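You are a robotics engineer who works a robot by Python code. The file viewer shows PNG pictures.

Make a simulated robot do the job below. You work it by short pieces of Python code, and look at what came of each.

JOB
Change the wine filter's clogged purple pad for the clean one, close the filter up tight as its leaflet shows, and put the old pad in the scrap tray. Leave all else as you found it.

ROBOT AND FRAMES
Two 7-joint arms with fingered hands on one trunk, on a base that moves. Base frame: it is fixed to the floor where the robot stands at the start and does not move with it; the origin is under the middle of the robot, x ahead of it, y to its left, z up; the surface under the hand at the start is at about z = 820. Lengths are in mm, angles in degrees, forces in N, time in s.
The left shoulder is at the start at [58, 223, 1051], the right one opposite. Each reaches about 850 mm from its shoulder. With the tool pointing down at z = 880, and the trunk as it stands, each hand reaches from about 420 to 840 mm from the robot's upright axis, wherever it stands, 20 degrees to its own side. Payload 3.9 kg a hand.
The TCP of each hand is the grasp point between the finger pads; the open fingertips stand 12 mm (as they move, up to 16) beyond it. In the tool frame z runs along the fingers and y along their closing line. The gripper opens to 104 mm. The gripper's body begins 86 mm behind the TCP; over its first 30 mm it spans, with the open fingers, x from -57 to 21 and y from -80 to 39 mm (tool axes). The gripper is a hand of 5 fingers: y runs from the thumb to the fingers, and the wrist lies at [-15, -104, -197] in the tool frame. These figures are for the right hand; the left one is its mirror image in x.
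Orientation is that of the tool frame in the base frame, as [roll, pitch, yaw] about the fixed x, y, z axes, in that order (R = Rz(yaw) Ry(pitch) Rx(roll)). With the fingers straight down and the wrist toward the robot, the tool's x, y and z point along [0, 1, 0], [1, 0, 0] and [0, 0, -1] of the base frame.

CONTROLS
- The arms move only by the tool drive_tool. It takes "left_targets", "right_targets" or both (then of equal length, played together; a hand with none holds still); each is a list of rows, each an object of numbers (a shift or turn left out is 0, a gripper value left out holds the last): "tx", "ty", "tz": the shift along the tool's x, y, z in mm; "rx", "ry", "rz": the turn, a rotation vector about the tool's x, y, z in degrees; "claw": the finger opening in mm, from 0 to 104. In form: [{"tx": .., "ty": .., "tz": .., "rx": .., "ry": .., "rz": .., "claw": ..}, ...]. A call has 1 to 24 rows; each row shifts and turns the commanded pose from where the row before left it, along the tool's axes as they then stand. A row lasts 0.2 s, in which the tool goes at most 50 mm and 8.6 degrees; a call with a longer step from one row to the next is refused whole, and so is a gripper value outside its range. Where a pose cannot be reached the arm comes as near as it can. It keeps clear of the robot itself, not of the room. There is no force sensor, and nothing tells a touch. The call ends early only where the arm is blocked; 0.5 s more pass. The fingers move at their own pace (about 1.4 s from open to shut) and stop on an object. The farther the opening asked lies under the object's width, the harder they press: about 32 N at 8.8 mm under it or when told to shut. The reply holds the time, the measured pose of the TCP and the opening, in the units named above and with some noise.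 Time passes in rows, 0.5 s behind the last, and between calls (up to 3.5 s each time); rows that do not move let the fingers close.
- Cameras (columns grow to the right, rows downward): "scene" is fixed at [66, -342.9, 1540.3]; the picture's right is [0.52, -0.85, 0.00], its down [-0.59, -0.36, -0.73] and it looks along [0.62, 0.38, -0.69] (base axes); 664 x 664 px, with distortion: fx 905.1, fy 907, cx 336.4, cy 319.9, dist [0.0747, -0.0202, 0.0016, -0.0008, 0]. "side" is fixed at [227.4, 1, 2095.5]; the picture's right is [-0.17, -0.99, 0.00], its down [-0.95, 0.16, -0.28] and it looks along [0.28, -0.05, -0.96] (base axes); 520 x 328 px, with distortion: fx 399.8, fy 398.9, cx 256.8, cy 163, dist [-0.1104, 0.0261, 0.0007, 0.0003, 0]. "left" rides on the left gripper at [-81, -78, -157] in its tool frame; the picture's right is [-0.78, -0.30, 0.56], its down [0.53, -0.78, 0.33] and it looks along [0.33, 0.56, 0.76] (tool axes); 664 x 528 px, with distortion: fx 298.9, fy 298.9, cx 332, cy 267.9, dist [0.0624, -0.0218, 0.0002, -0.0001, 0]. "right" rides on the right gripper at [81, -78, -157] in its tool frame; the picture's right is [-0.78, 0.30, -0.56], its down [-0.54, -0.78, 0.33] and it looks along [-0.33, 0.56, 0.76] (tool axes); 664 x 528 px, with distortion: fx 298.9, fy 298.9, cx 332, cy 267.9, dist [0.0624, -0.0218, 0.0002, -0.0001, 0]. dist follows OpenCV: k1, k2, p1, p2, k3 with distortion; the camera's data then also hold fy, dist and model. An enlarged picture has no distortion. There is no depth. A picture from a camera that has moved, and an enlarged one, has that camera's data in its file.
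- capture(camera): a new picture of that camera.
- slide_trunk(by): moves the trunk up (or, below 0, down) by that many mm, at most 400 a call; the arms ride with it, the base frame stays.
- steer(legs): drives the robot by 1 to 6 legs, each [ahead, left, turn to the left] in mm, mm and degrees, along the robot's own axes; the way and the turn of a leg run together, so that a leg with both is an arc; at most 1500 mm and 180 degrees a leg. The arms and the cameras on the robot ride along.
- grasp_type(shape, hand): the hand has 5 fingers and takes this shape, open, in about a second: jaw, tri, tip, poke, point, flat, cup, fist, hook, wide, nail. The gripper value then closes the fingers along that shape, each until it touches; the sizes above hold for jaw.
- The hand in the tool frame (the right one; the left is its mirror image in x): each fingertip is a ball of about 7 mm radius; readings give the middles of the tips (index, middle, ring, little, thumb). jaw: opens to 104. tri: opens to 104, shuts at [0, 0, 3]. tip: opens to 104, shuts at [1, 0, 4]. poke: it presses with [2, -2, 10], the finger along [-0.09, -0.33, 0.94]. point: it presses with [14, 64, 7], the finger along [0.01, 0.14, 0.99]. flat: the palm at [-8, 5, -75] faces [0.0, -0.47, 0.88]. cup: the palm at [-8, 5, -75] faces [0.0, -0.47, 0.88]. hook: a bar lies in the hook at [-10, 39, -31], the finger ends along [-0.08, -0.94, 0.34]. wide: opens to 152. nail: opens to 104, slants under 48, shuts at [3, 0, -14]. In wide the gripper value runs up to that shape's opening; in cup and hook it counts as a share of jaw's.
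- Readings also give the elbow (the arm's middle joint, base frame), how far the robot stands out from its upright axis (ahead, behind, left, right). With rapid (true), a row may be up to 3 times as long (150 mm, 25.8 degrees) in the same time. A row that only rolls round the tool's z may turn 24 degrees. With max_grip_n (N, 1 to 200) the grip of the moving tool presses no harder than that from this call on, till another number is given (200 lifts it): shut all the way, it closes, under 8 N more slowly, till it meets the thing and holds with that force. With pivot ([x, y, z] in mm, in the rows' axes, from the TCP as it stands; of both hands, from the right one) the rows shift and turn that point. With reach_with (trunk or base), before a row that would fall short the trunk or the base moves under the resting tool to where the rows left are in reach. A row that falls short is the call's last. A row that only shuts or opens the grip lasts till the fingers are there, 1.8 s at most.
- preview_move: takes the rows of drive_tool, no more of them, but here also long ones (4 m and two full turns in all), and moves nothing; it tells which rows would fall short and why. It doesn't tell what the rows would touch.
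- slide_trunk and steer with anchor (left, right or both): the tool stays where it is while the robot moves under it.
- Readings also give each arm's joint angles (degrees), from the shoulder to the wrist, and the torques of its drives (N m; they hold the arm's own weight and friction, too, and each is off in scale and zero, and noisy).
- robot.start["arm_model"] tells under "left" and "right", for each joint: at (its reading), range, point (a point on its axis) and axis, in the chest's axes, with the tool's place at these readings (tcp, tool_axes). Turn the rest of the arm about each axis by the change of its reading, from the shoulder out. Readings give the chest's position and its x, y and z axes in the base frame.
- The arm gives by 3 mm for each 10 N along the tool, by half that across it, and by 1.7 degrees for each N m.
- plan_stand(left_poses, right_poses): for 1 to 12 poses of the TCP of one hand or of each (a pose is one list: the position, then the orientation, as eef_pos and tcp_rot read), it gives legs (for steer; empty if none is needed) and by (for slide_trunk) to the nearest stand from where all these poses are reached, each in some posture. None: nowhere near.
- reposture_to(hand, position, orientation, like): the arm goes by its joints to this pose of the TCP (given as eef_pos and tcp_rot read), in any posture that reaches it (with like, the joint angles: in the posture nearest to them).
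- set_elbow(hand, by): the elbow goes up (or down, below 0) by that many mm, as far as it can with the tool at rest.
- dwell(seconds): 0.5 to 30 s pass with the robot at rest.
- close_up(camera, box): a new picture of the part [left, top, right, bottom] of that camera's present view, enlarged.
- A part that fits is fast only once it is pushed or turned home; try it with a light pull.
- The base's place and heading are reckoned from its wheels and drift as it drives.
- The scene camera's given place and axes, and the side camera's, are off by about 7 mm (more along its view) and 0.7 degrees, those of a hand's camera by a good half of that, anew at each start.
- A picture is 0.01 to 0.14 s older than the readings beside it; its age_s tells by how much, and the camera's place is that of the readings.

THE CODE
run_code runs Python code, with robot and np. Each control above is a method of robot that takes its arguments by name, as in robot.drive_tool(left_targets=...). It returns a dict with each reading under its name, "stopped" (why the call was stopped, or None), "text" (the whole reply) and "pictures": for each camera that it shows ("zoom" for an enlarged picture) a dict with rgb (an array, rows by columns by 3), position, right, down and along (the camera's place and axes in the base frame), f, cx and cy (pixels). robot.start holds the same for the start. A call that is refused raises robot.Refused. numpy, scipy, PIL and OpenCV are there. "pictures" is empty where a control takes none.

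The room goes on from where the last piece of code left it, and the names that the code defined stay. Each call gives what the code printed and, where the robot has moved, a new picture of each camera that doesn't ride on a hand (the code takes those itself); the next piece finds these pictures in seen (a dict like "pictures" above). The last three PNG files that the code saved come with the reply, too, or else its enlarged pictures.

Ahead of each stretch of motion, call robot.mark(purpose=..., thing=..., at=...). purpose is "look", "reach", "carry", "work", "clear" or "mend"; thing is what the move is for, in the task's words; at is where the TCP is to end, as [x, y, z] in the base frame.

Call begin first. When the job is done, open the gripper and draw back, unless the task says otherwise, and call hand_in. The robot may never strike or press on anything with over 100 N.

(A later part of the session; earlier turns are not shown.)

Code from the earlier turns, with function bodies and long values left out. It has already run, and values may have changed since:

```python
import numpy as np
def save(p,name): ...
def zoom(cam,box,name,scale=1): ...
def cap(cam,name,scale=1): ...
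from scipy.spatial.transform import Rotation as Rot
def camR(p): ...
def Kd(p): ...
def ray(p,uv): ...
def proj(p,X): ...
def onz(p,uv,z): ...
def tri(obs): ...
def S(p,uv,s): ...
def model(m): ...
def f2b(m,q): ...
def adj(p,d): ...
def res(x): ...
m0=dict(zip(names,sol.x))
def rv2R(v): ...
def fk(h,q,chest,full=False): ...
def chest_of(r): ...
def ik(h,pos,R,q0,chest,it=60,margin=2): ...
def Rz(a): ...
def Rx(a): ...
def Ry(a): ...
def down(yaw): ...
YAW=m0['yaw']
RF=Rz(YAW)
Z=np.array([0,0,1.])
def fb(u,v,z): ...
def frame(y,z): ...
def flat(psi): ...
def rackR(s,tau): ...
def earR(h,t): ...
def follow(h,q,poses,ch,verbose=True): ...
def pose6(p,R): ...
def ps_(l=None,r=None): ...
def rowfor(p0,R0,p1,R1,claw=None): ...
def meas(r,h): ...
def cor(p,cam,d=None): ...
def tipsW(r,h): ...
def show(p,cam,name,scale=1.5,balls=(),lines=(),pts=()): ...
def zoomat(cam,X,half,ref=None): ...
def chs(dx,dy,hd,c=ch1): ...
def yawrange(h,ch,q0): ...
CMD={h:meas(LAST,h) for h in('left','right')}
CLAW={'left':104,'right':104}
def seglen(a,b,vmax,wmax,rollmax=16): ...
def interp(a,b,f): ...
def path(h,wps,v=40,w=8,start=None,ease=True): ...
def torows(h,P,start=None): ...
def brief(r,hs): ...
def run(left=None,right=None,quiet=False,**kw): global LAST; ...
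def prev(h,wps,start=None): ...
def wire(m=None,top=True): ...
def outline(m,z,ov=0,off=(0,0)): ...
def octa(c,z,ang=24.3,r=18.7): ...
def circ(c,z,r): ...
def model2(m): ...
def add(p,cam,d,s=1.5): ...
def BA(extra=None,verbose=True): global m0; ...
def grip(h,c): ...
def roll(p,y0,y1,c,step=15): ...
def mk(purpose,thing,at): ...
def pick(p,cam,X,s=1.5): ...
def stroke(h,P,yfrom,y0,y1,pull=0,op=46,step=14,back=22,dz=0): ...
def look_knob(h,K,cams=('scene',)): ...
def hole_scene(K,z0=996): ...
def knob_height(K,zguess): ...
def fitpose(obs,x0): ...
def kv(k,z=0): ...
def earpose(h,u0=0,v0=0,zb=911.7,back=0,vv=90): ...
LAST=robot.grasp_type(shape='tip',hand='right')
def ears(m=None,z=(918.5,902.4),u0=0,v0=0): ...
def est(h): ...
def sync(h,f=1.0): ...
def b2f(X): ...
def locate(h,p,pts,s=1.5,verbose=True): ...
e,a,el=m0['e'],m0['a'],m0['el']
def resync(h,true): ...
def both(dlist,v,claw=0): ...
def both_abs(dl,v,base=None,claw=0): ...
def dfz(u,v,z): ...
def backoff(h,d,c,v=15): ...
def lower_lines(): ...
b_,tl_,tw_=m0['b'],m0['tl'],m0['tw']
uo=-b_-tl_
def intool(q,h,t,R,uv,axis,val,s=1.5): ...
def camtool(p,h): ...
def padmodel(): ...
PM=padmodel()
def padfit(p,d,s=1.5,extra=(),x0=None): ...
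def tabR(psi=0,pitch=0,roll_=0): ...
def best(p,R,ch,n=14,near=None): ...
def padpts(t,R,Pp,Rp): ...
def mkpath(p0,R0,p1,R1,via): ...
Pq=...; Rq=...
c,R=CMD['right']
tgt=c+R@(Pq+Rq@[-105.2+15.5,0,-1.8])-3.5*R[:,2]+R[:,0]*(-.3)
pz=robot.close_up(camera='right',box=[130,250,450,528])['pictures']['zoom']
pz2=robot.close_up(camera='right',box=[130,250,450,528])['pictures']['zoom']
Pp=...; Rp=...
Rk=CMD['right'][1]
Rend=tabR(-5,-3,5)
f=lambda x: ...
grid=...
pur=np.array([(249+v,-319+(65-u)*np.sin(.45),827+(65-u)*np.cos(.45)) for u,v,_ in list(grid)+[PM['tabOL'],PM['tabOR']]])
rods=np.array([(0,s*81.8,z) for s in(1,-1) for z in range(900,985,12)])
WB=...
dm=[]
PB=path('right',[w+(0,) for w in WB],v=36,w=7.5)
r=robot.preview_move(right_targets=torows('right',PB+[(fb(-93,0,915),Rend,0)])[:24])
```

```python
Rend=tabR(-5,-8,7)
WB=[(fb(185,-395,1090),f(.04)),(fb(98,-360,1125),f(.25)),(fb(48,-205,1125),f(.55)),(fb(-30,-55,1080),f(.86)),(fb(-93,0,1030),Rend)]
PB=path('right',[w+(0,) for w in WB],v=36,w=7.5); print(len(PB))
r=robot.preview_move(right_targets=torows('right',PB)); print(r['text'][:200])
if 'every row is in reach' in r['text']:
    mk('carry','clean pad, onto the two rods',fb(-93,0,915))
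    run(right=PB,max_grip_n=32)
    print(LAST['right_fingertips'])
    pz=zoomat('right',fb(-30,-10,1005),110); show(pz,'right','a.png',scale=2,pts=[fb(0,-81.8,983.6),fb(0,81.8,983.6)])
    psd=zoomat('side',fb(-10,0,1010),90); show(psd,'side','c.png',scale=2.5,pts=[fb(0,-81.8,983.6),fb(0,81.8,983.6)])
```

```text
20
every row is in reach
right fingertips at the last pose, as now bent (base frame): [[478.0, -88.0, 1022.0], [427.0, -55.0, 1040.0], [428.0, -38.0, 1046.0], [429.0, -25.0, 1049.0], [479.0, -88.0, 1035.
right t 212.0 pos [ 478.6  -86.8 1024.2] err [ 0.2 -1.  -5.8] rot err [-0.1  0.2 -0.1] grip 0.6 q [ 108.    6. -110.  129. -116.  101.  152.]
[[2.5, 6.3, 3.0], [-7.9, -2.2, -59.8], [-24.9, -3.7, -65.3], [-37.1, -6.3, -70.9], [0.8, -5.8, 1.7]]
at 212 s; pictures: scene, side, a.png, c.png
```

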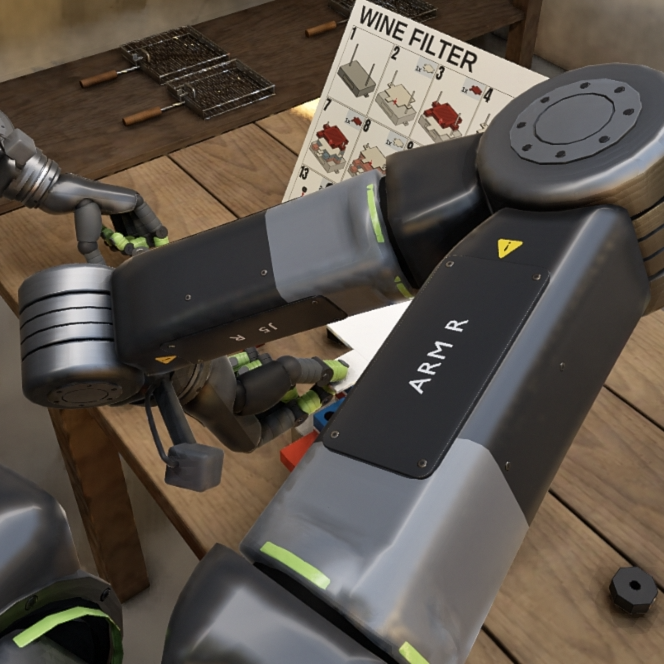

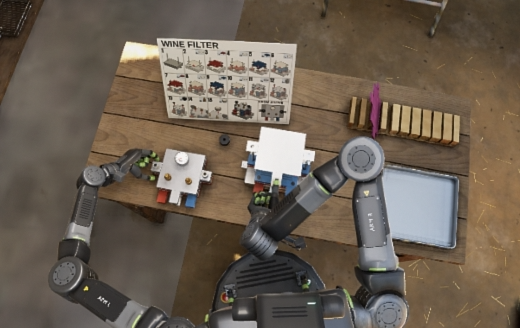

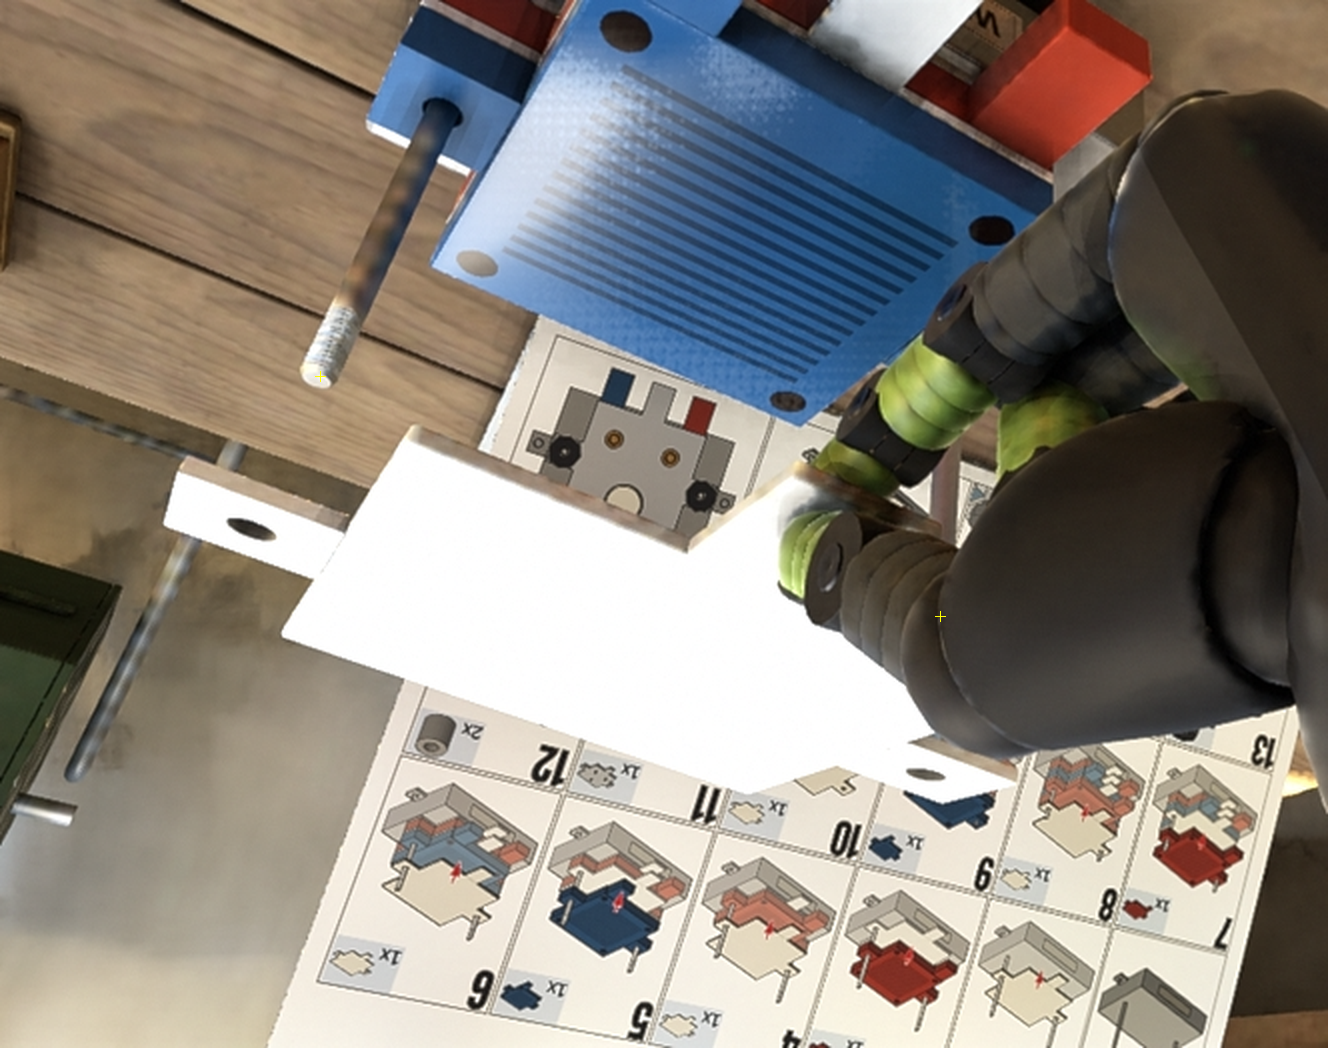

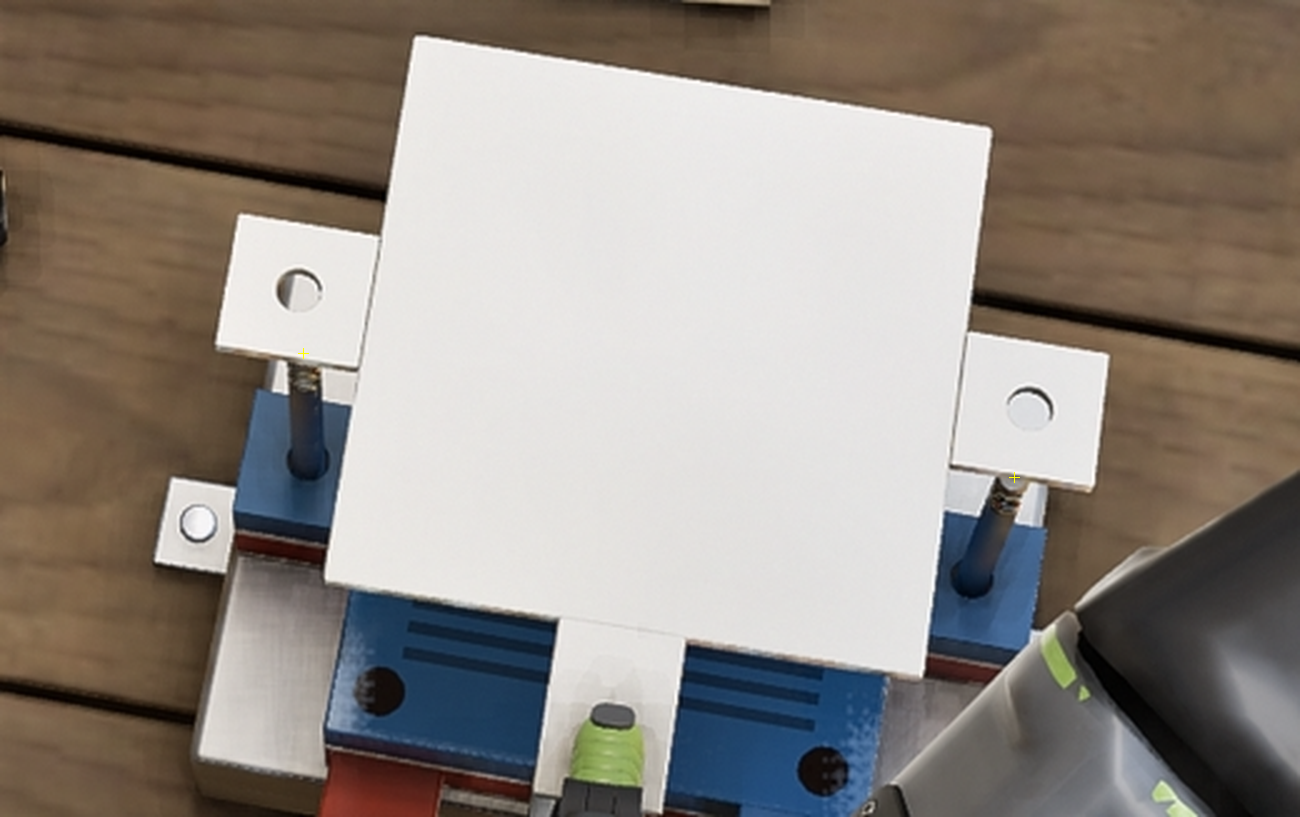

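```python
tR,RR,qR=locate('right',pz,[((318,379),fb(0,-81.8,983.6)),((431,265),fb(b_,-a,898.8)),((803,427),fb(b_,a,898.8)),((370,123),fb(e,-a-el,898.8)),((469,169),fb(e,-a,898.8)),((441,113),fb(0,-81.8,898.8))],s=2)
dR=dict(tabOR=(793,477),tabRR=(688,553),FR=(407,440),earRoot=(345,533),earOF=(176,475),earOB=(165,522),earRB=(310,580),BR=(282,635),BL=(749,794),holeR=(251,529),holeL=(925,774),LearOB=(944,802),LearOF=(1015,784))
dS=dict(BL=(414,36),BR=(992,128),FL=(325,580),FR=(924,674),holeL=(299,290),holeR=(1030,409),LearOB=(239,214),LearOF=(216,346),earOB=(1109,354),earOF=(1095,487),tabRL=(558,618),tabRR=(686,638))
def padworld(views,z0=1025):
    obs=[]
    for q,d,s in views: obs+=[S(q,uv,s)+(PM[k],) for k,uv in d.items()]
    P,R,er=fitpose(obs,np.r_[fb(0,0,z0),0,0,np.radians(YAW)])
    print('centre',b2f(P),'angles',np.degrees(Rot.from_matrix(RF.T@R).as_rotvec()).round(2).tolist(),'holes',b2f(P+R@PM['holeL']),b2f(P+R@PM['holeR']),'rms',round(er,2)); return P,R
padworld([(cor(qR,'right'),dR,2)]); padworld([(cor(psd,'side'),dS,2.5)])
Pw,Rw=padworld([(cor(qR,'right'),dR,2),(cor(psd,'side'),dS,2.5)])
print(b2f(onz(*S(cor(psd,'side'),(199,523),2.5),825.6)),b2f(onz(*S(cor(psd,'side'),(307,462),2.5),898.8)),b2f(onz(*S(cor(psd,'side'),(972,579),2.5),898.8)))
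```

```text
right shift [-0.77, 1.61, -0.17, 0.14, 0.02, -0.16] rms 1.30 tcp [ 477.8  -86.2 1025.5] reading [478.6, -86.8, 1024.2] cmd [ 478.4  -85.8 1030. ]
centre [   2.6    1.  1020.4] angles [2.2, 2.93, 1.16] holes [   1.1   82.8 1023.5] [   4.2  -80.7 1017.2] rms 0.97
centre [   3.3    1.  1021.1] angles [2.05, 3.68, 1.58] holes [   1.1   82.8 1024.1] [   5.5  -80.7 1018.1] rms 0.49
centre [   3.5    1.2 1020.1] angles [2.24, 2.89, 1.38] holes [   1.6   82.9 1023.3] [   5.4  -80.6 1016.8] rms 0.98
[  0.2 111.7 825.6] [ -0.2  82.2 898.8] [ -0.2 -81.4 898.8]
at 212 s; pictures: none, as the robot has not moved
```

```python
def move_held(h,Pw,Rw,Pt,Rt):
    """aim that takes the held thing from (Pw,Rw) to (Pt,Rt)"""
    c,R=CMD[h]; t,_=est(h); D=Rt@Rw.T
    return c+(Pt+D@(t-Pw))-t, D@R
c2,R2=move_held('right',Pw,Rw,fb(0,0,993.5),RF@Ry(1.0))
run(right=path('right',[(c2,R2,0,7)]))
pz=zoomat('right',fb(-30,-10,985),110); show(pz,'right','a.png',scale=2,pts=[fb(0,-81.8,983.6),fb(0,81.8,983.6)])
psd=zoomat('side',fb(-10,0,990),90); show(psd,'side','c.png',scale=2.5,pts=[fb(0,-81.8,983.6),fb(0,81.8,983.6)])
```

```text
right t 214.0 pos [474.8 -82.9 998.4] err [-0.6  0.5 -1.9] rot err [ 0.1 -0.  -0. ] grip 0.6 q [ 106.    1. -114.  126. -118.  102.  155.]
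at 214 s; pictures: scene, side, a.png, c.png
```

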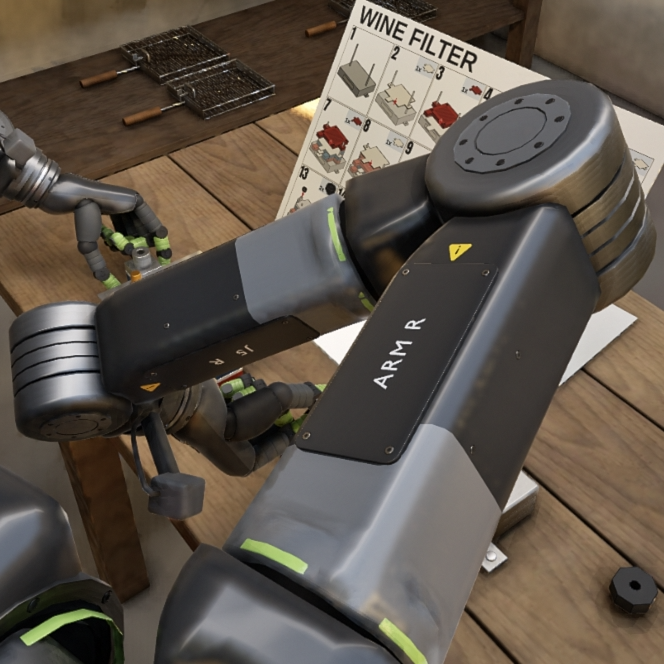

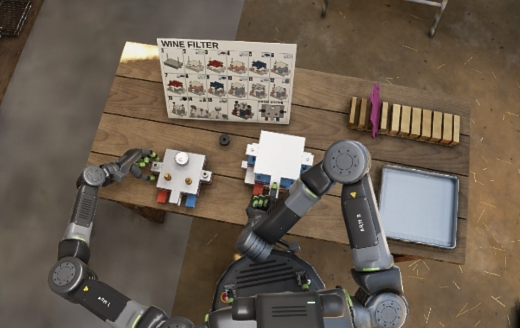

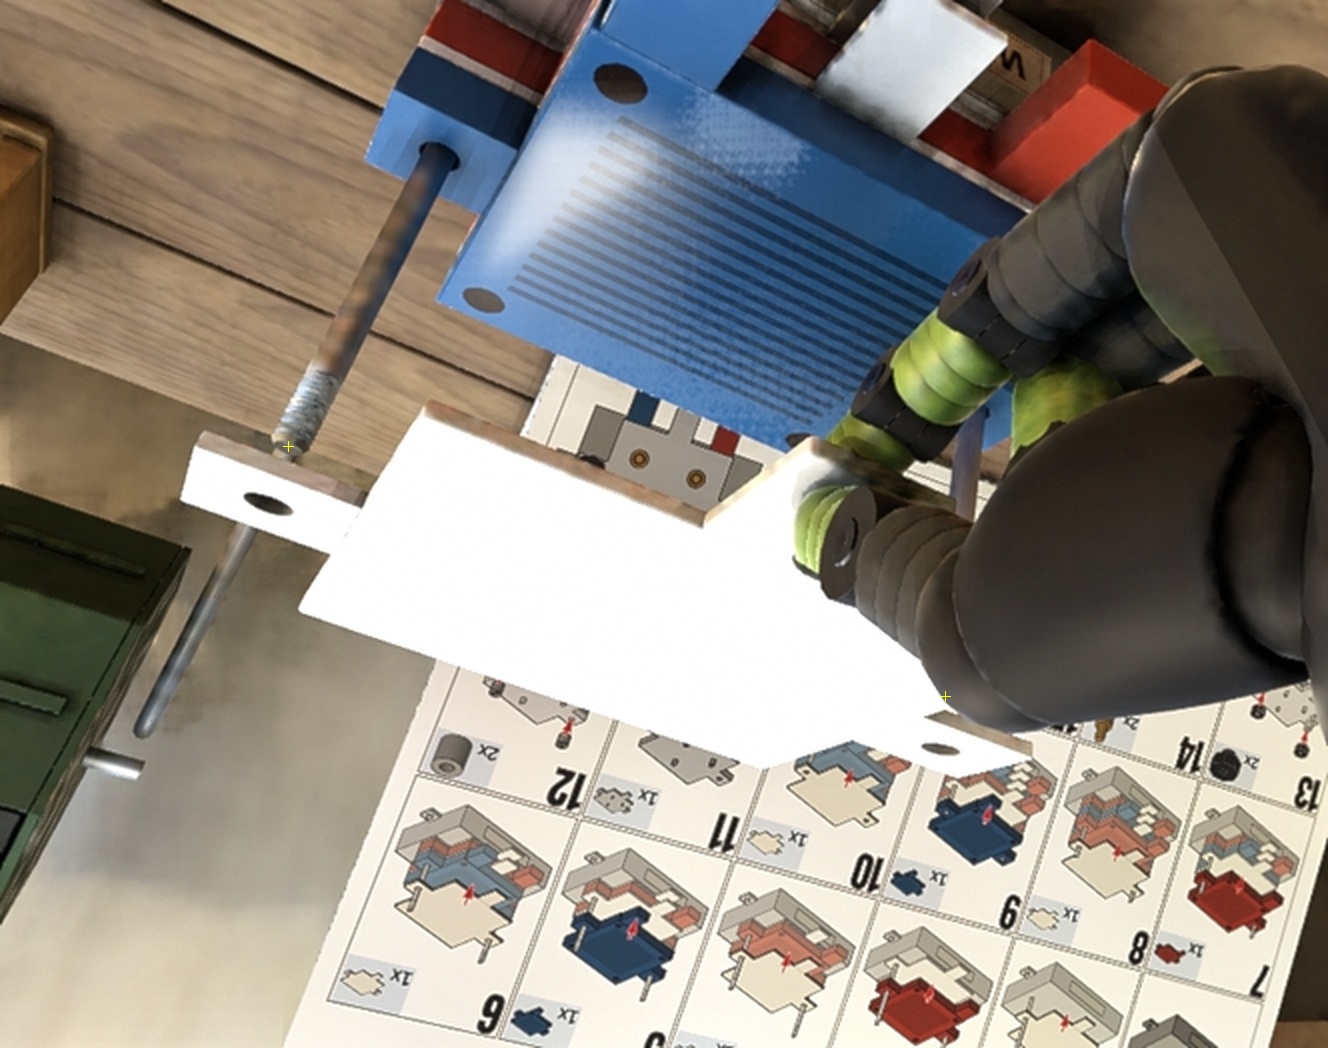

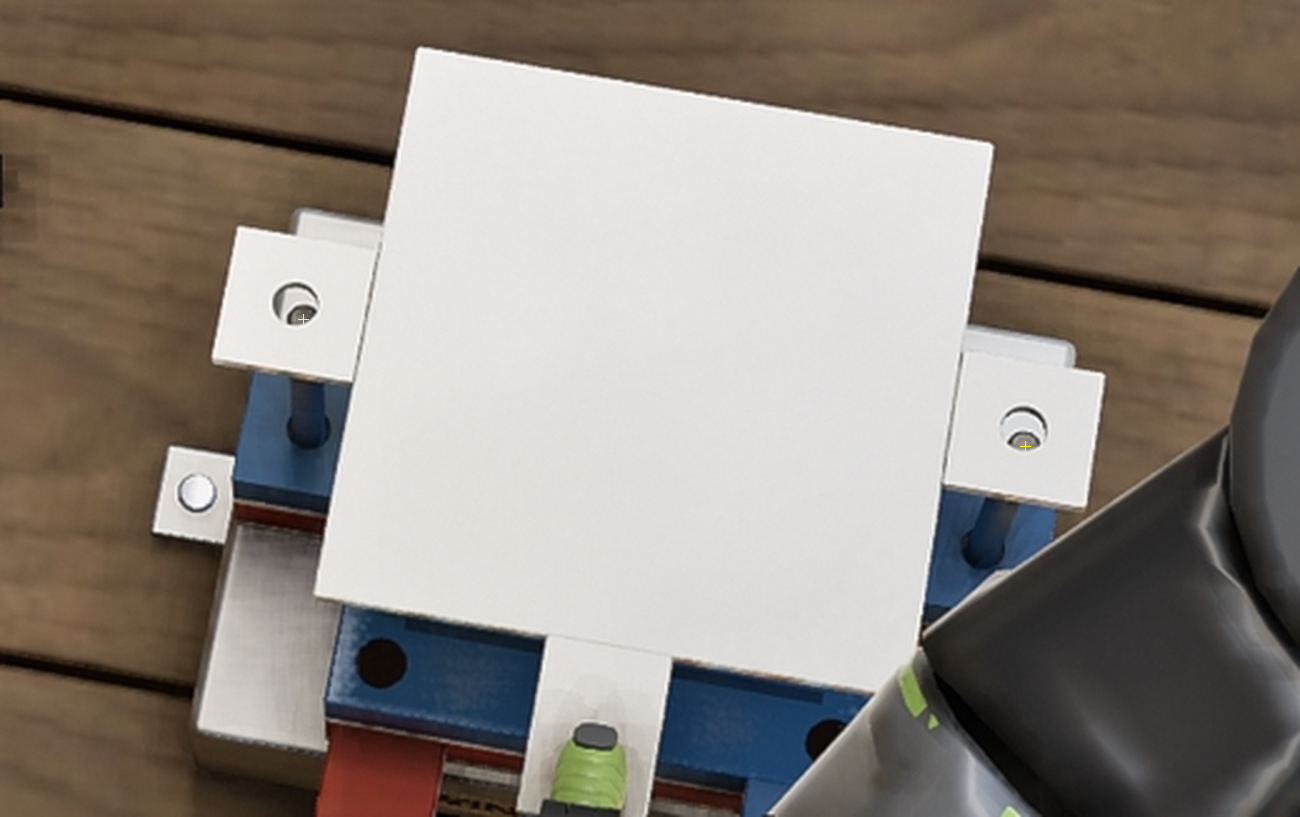

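```python
tR,RR,qR=locate('right',pz,[((287,449),fb(0,-81.8,983.6)),((438,301),fb(b_,-a,898.8)),((366,160),fb(e,-a-el,898.8)),((439,156),fb(0,-81.8,898.8)),((395,90),fb(-e,-a-el,898.8)),((519,150),fb(-e,-a,898.8)),((593,28),fb(-b_,-a,898.8)),((1002,49),fb(uo,tw_,882.7)),((1088,40),fb(uo,36.5,863))][:8],s=2)
dR=dict(tabOR=(808,452),tabRR=(704,528),FR=(423,416),earRoot=(361,508),earOF=(193,448),earOB=(181,497),earRB=(327,555),BR=(299,610),BL=(765,768),holeR=(268,504),holeL=(940,749),LearOB=(959,776),LearOF=(1031,757))
dS=dict(BL=(417,47),BR=(994,145),FL=(315,596),holeL=(296,304),holeR=(1024,428),LearOB=(237,226),LearOF=(212,359),earOB=(1105,374),earOF=(1088,507),tabRL=(546,636),tabRR=(673,657))
padworld([(cor(qR,'right'),dR,2)],995)
Pw,Rw=padworld([(cor(qR,'right'),dR,2),(cor(psd,'side'),dS,2.5)],995)
for k,uv in(('L',(296,304)),('R',(1024,428))): print(k,b2f(onz(*S(cor(psd,'side'),uv,2.5),Pw[2])))
```

```text
right shift [-2.71, 0.46, 0.47, -0.07, -0.03, 0.22] rms 0.35 tcp [474.1 -82.3 998.2] reading [474.8, -82.9, 998.4] cmd [ 475.4  -83.4 1000.3]
centre [ -2.2   1.5 996.5] angles [-0.09, 0.95, 0.1] holes [ -2.4  83.4 996.3] [ -2.1 -80.3 996.6] rms 0.87
centre [ -0.7   1.8 996. ] angles [-0.03, 0.8, 0.18] holes [ -0.9  83.6 996. ] [ -0.4 -80.1 996.1] rms 0.93
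L [ -0.7  83.2 996. ]
R [  0.1 -79.9 996. ]
at 214 s; pictures: none, as the robot has not moved
```

```python
c,R=CMD['right']; c=c+dfz(.7,-1.6,0)
run(right=path('right',[(c-[0,0,2],R,0,3),(c-[0,0,16],R,0,3.5),(c-[0,0,28],R,0,6)]))
pz=zoomat('right',fb(-30,-10,965),110); show(pz,'right','a.png',scale=2)
psd=zoomat('side',fb(-10,0,970),90); show(psd,'side','c.png',scale=2.5)
```

```text
right t 215.9 pos [473.7 -85.2 972.2] err [-1.8 -0.1 -0.1] rot err [ 0.  -0.1 -0.2] grip 0.6 q [ 102.    0. -117.  126. -121.  102.  157.]
at 216 s; pictures: scene, side, a.png, c.png
```

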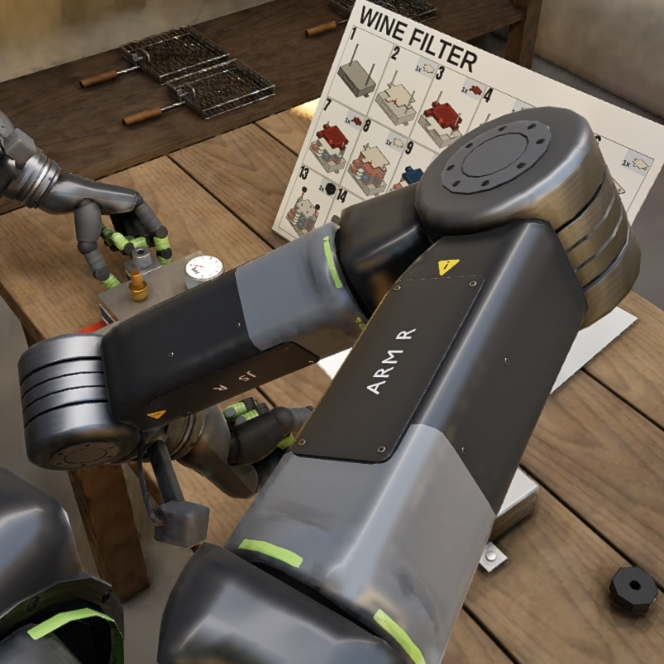

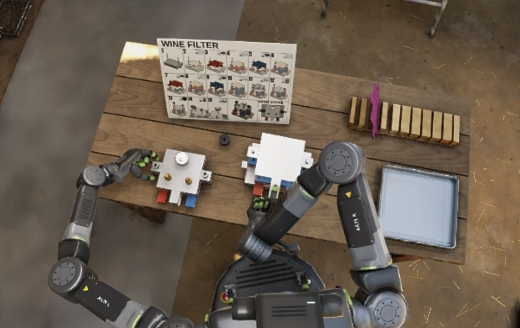

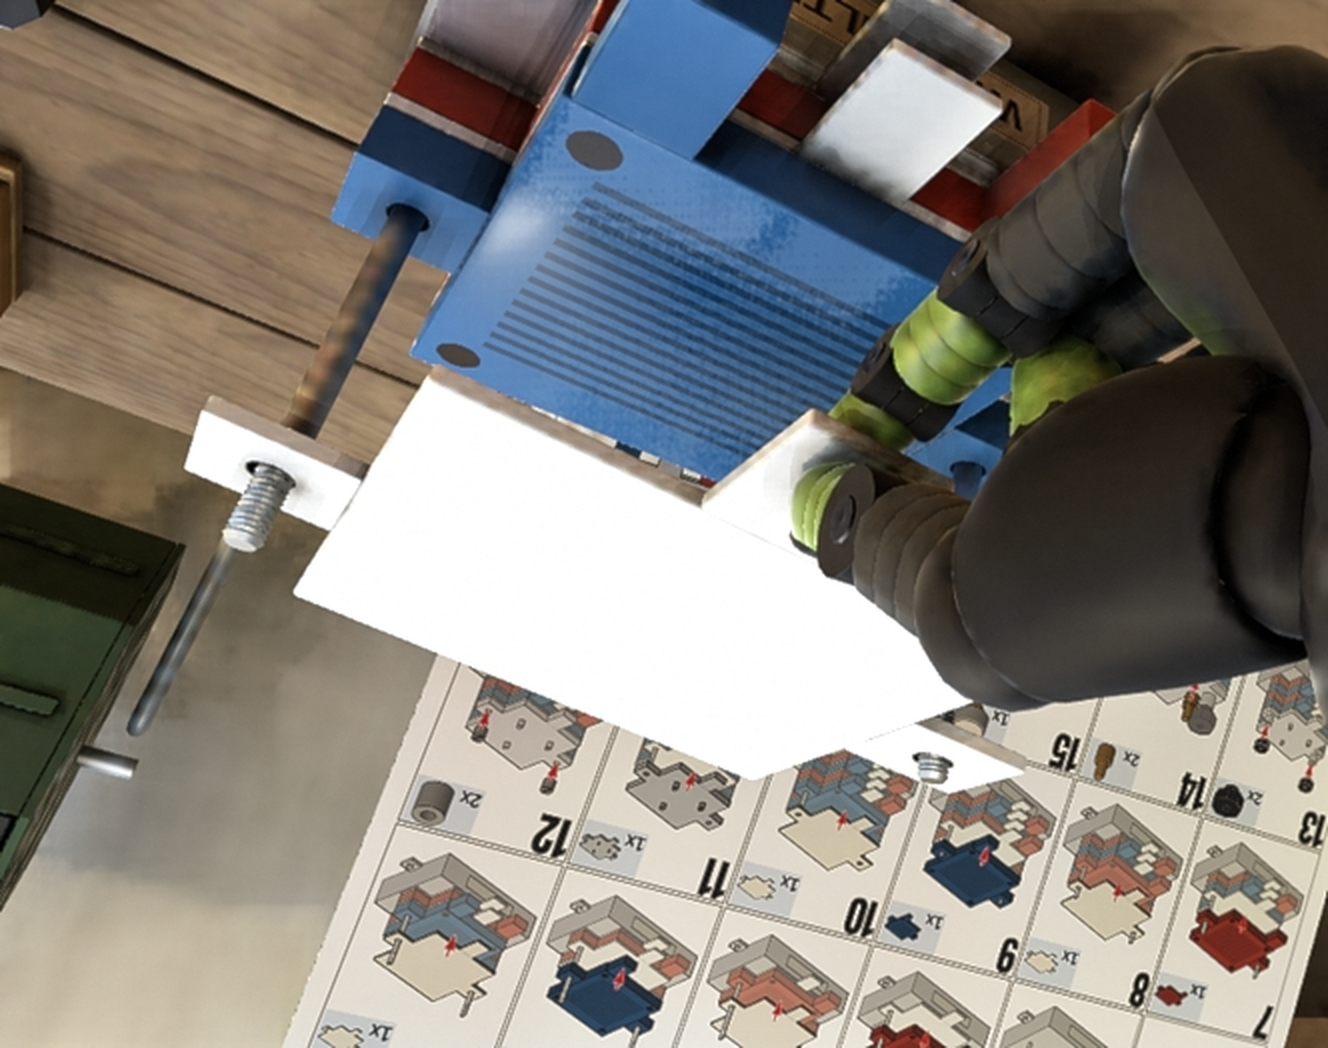

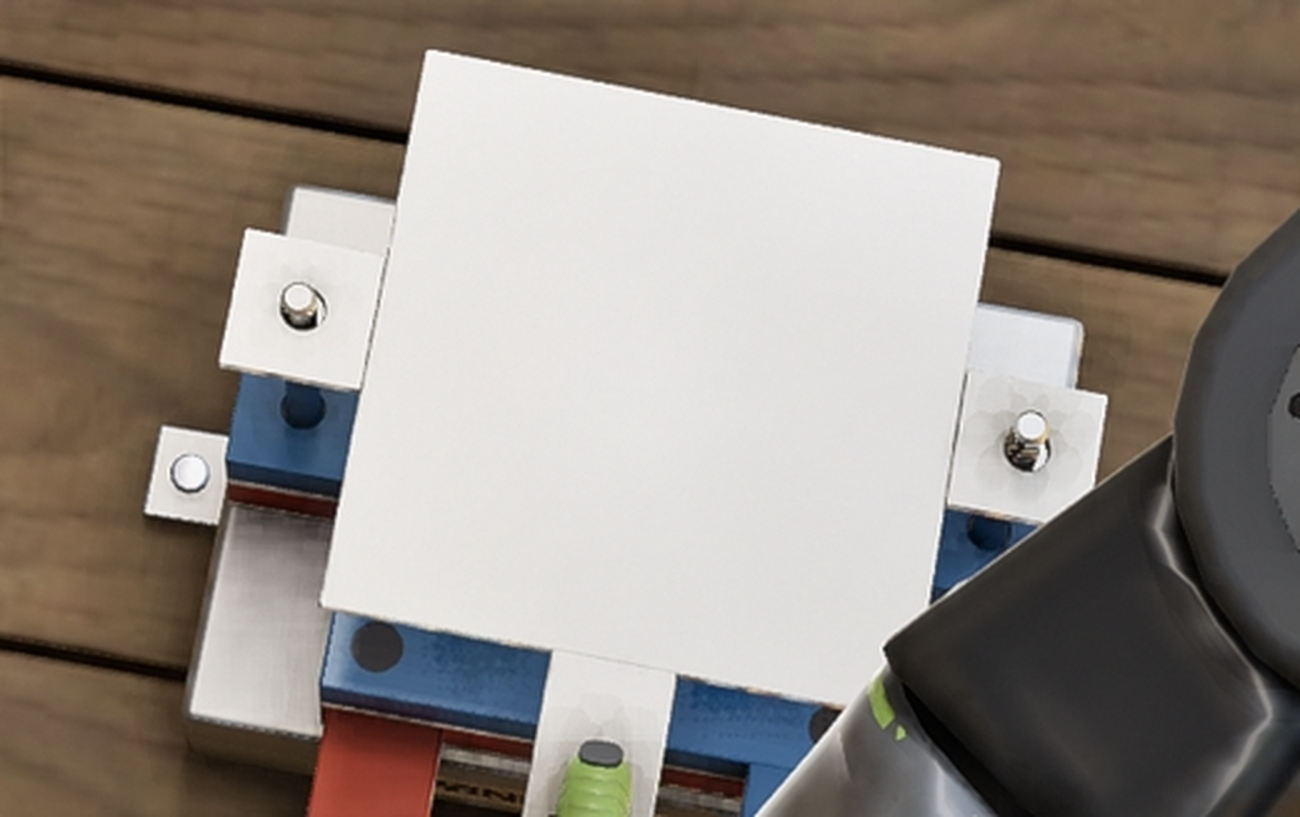

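```python
c,R=CMD['right']; c=c+dfz(1.2,0.5,0); c1=np.r_[c[:2],909.0]
run(right=path('right',[(c-[0,0,6],R,0,6),(c1+[0,0,8],R,0,10),(c1,R,0,4)]))
pz=zoomat('right',fb(-40,-10,905),110); show(pz,'right','a.png',scale=2,lines=[outline(m0,902.4,0)])
psd=zoomat('side',fb(-10,0,910),90); show(psd,'side','c.png',scale=2.5,lines=[outline(m0,902.4,0)])
```

```text
right t 218.1 pos [475.2 -84.9 907.3] err [-1.6  0.2 -1.7] rot err [ 0.1 -0.   0.1] grip 0.7 q [  92.   -1. -124.  120. -131.  101.  158.]
at 218 s; pictures: scene, side, a.png, c.png
```

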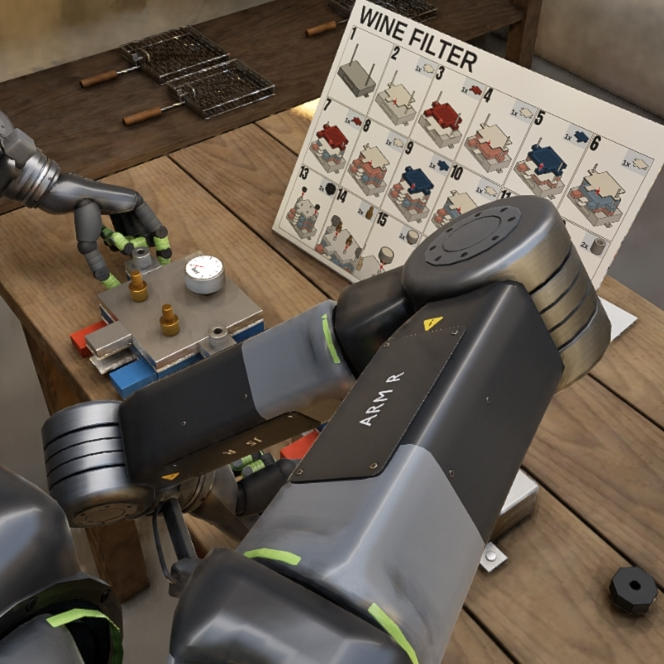

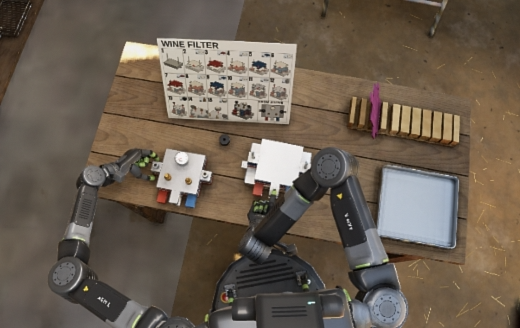

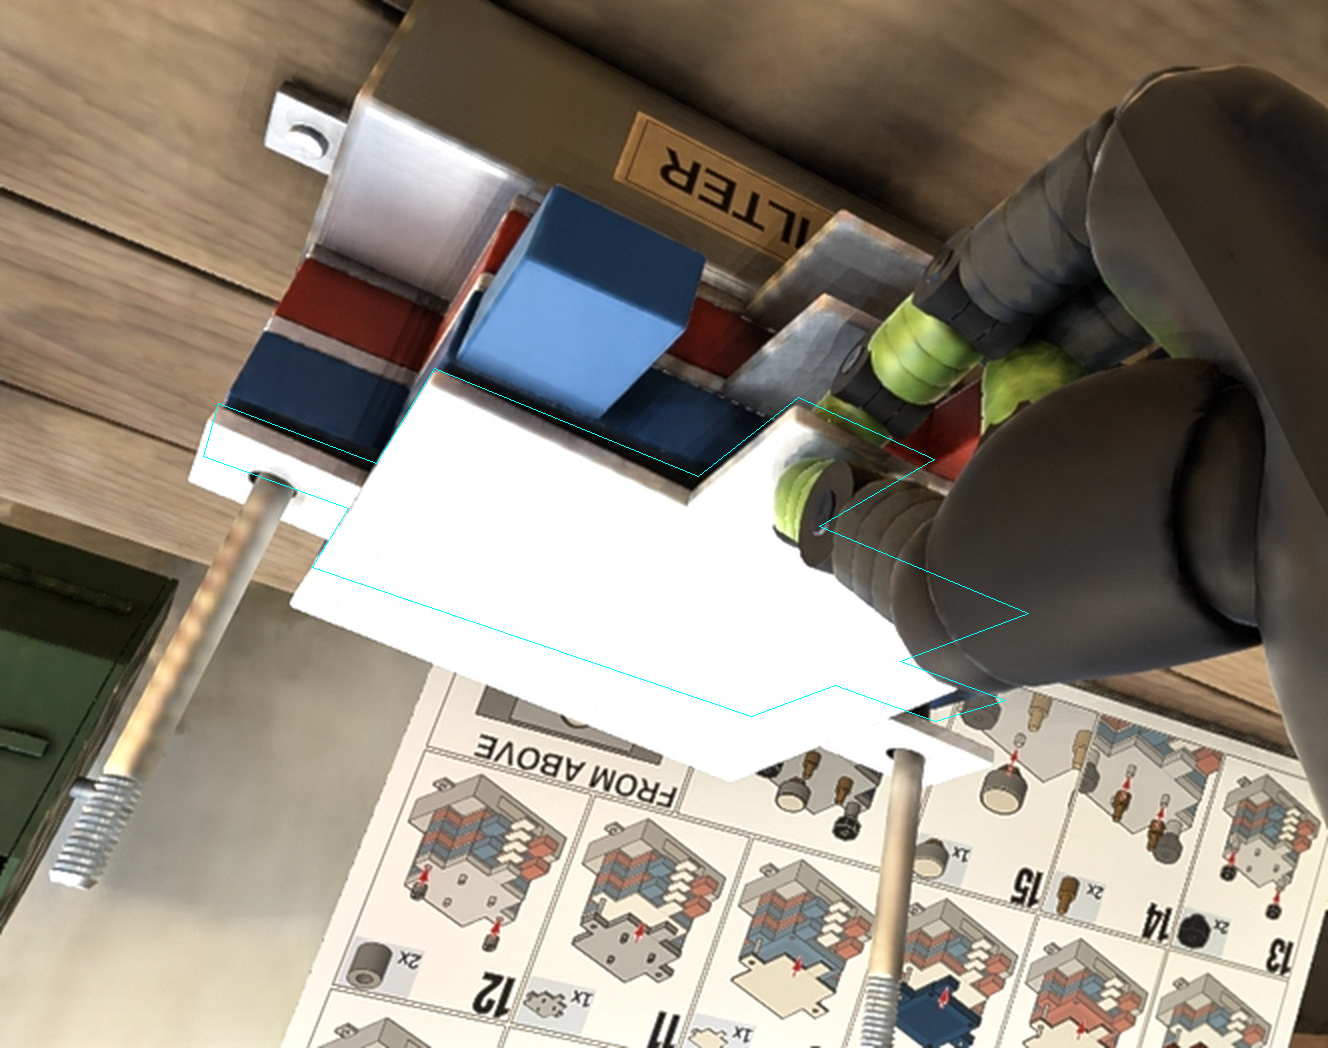

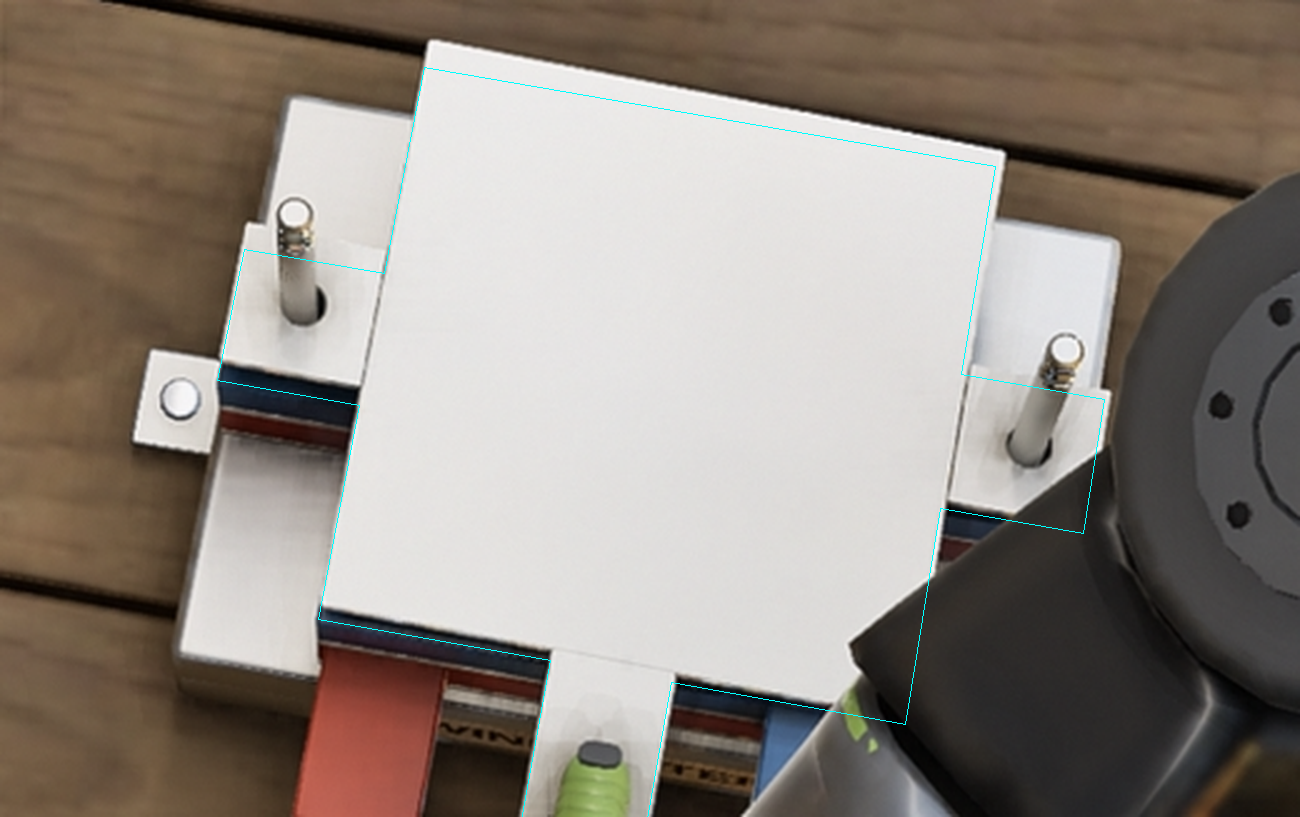

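```python
import inspect
print(b2f(CMD['right'][0]), (RF.T@CMD['right'][1]).round(3))
print(tipsW(LAST,'right'))
p=robot.capture(camera='right')['pictures']['right']; show(p,'right','a.png',lines=[outline(m0,902.4,0)])
p=zoomat('scene',fb(-20,0,905),110); show(p,'scene','b.png',lines=[outline(m0,902.4,0)])
p=zoomat('side',fb(-20,0,905),110); show(p,'side','c.png',scale=2,lines=[outline(m0,902.4,0)])
```

```text
[-94.7   0.1 909. ] [[-0.1 -0.1  1. ]
 [-1.   0.1 -0.1]
 [-0.1 -1.  -0.1]]
[[478.9 -85.8 900.8]
 [425.4 -52.2 916.9]
 [428.1 -34.8 920.5]
 [428.7 -21.8 924.8]
 [476.5 -87.7 911.8]]
at 218 s; pictures: a.png, b.png, c.png
```

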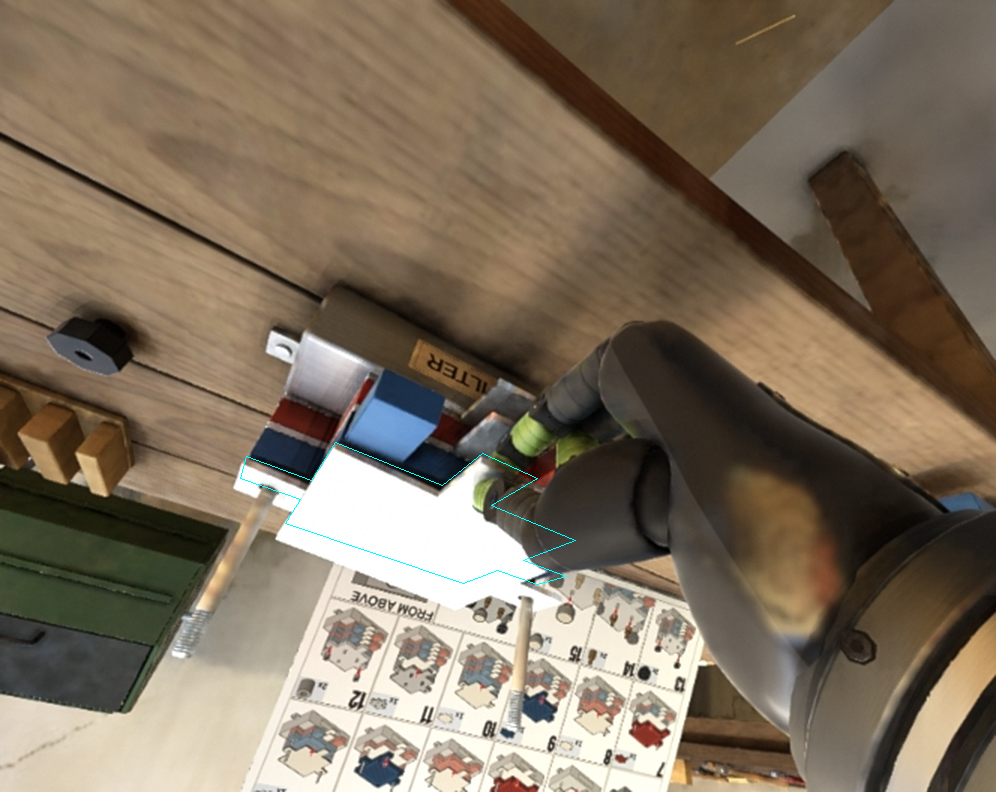

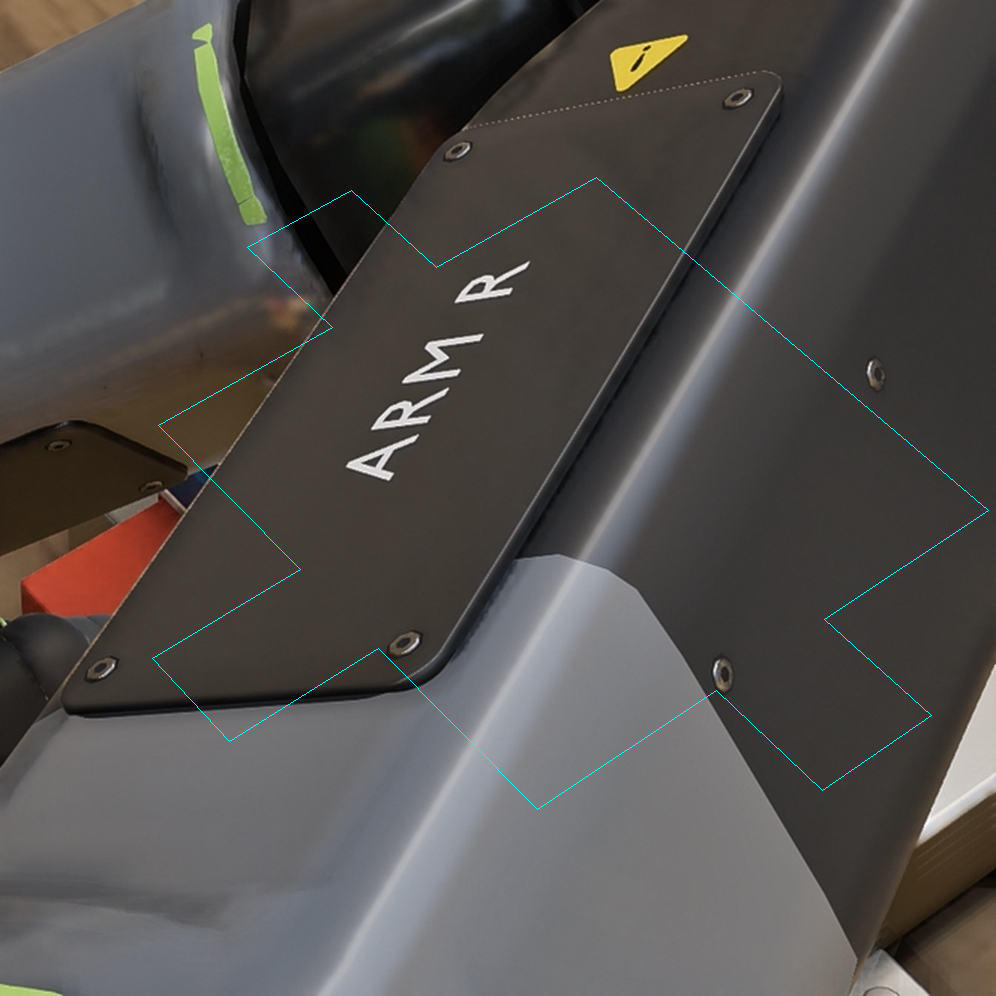

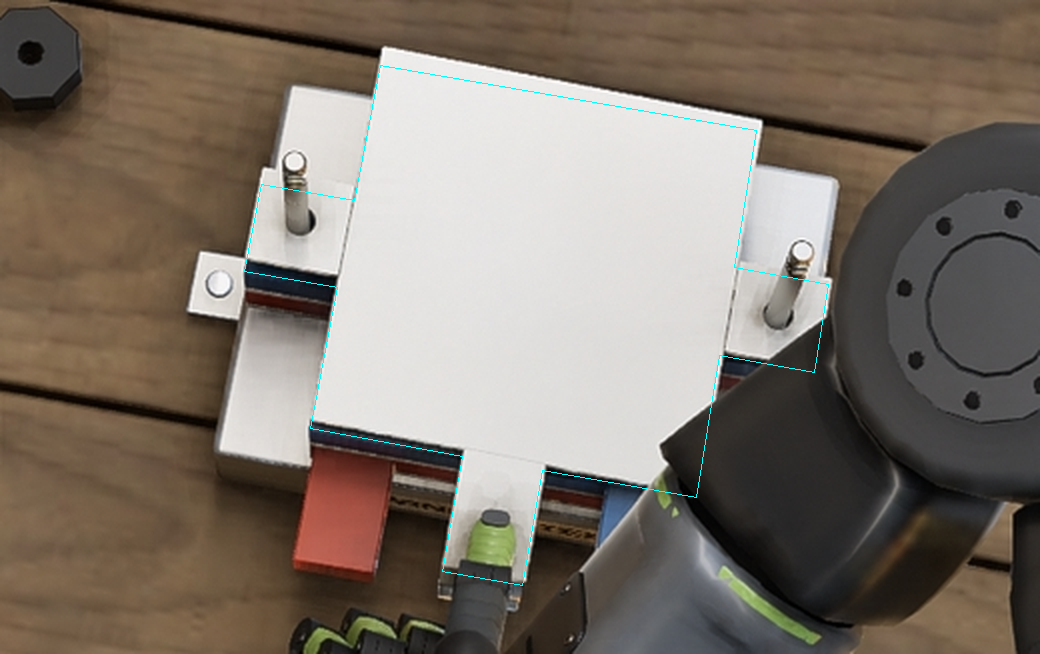

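```python
c,R=CMD['right']
mk('clear','clean pad',c+dfz(-33,0,-5))
rows=[(c+dfz(0,0,1.5),R,6),(c+dfz(0,0,3),R,12),(c+dfz(0,0,3),R,13)]
CL0=CLAW['right']; 
rows2=[]
P=path('right',[(c+dfz(0,0,3),R,13,1.5),(c+dfz(-14,0,-5),R,14,4),(c+dfz(-33,0,-5),R,14,7)])
run(right=P)
print(tipsW(LAST,'right'))
p=robot.capture(camera='right')['pictures']['right']; show(p,'right','a.png',lines=[outline(m0,902.4,0)])
p=zoomat('side',fb(-20,0,905),110); show(p,'side','c.png',scale=2,lines=[outline(m0,902.4,0)])
```

```text
right t 220.5 pos [444.  -74.1 902.1] err [-1.9 -0.5 -1.9] rot err [ 0.1 -0.  -0. ] grip 13.1 q [  82.   -1. -119.  121. -136.  112.  156.]
[[446.1 -73.7 888.6]
 [407.  -46.2 912. ]
 [406.8 -28.7 917.9]
 [405.2 -14.7 920.3]
 [447.7 -77.6 915.9]]
at 221 s; pictures: scene, side, a.png, c.png
```

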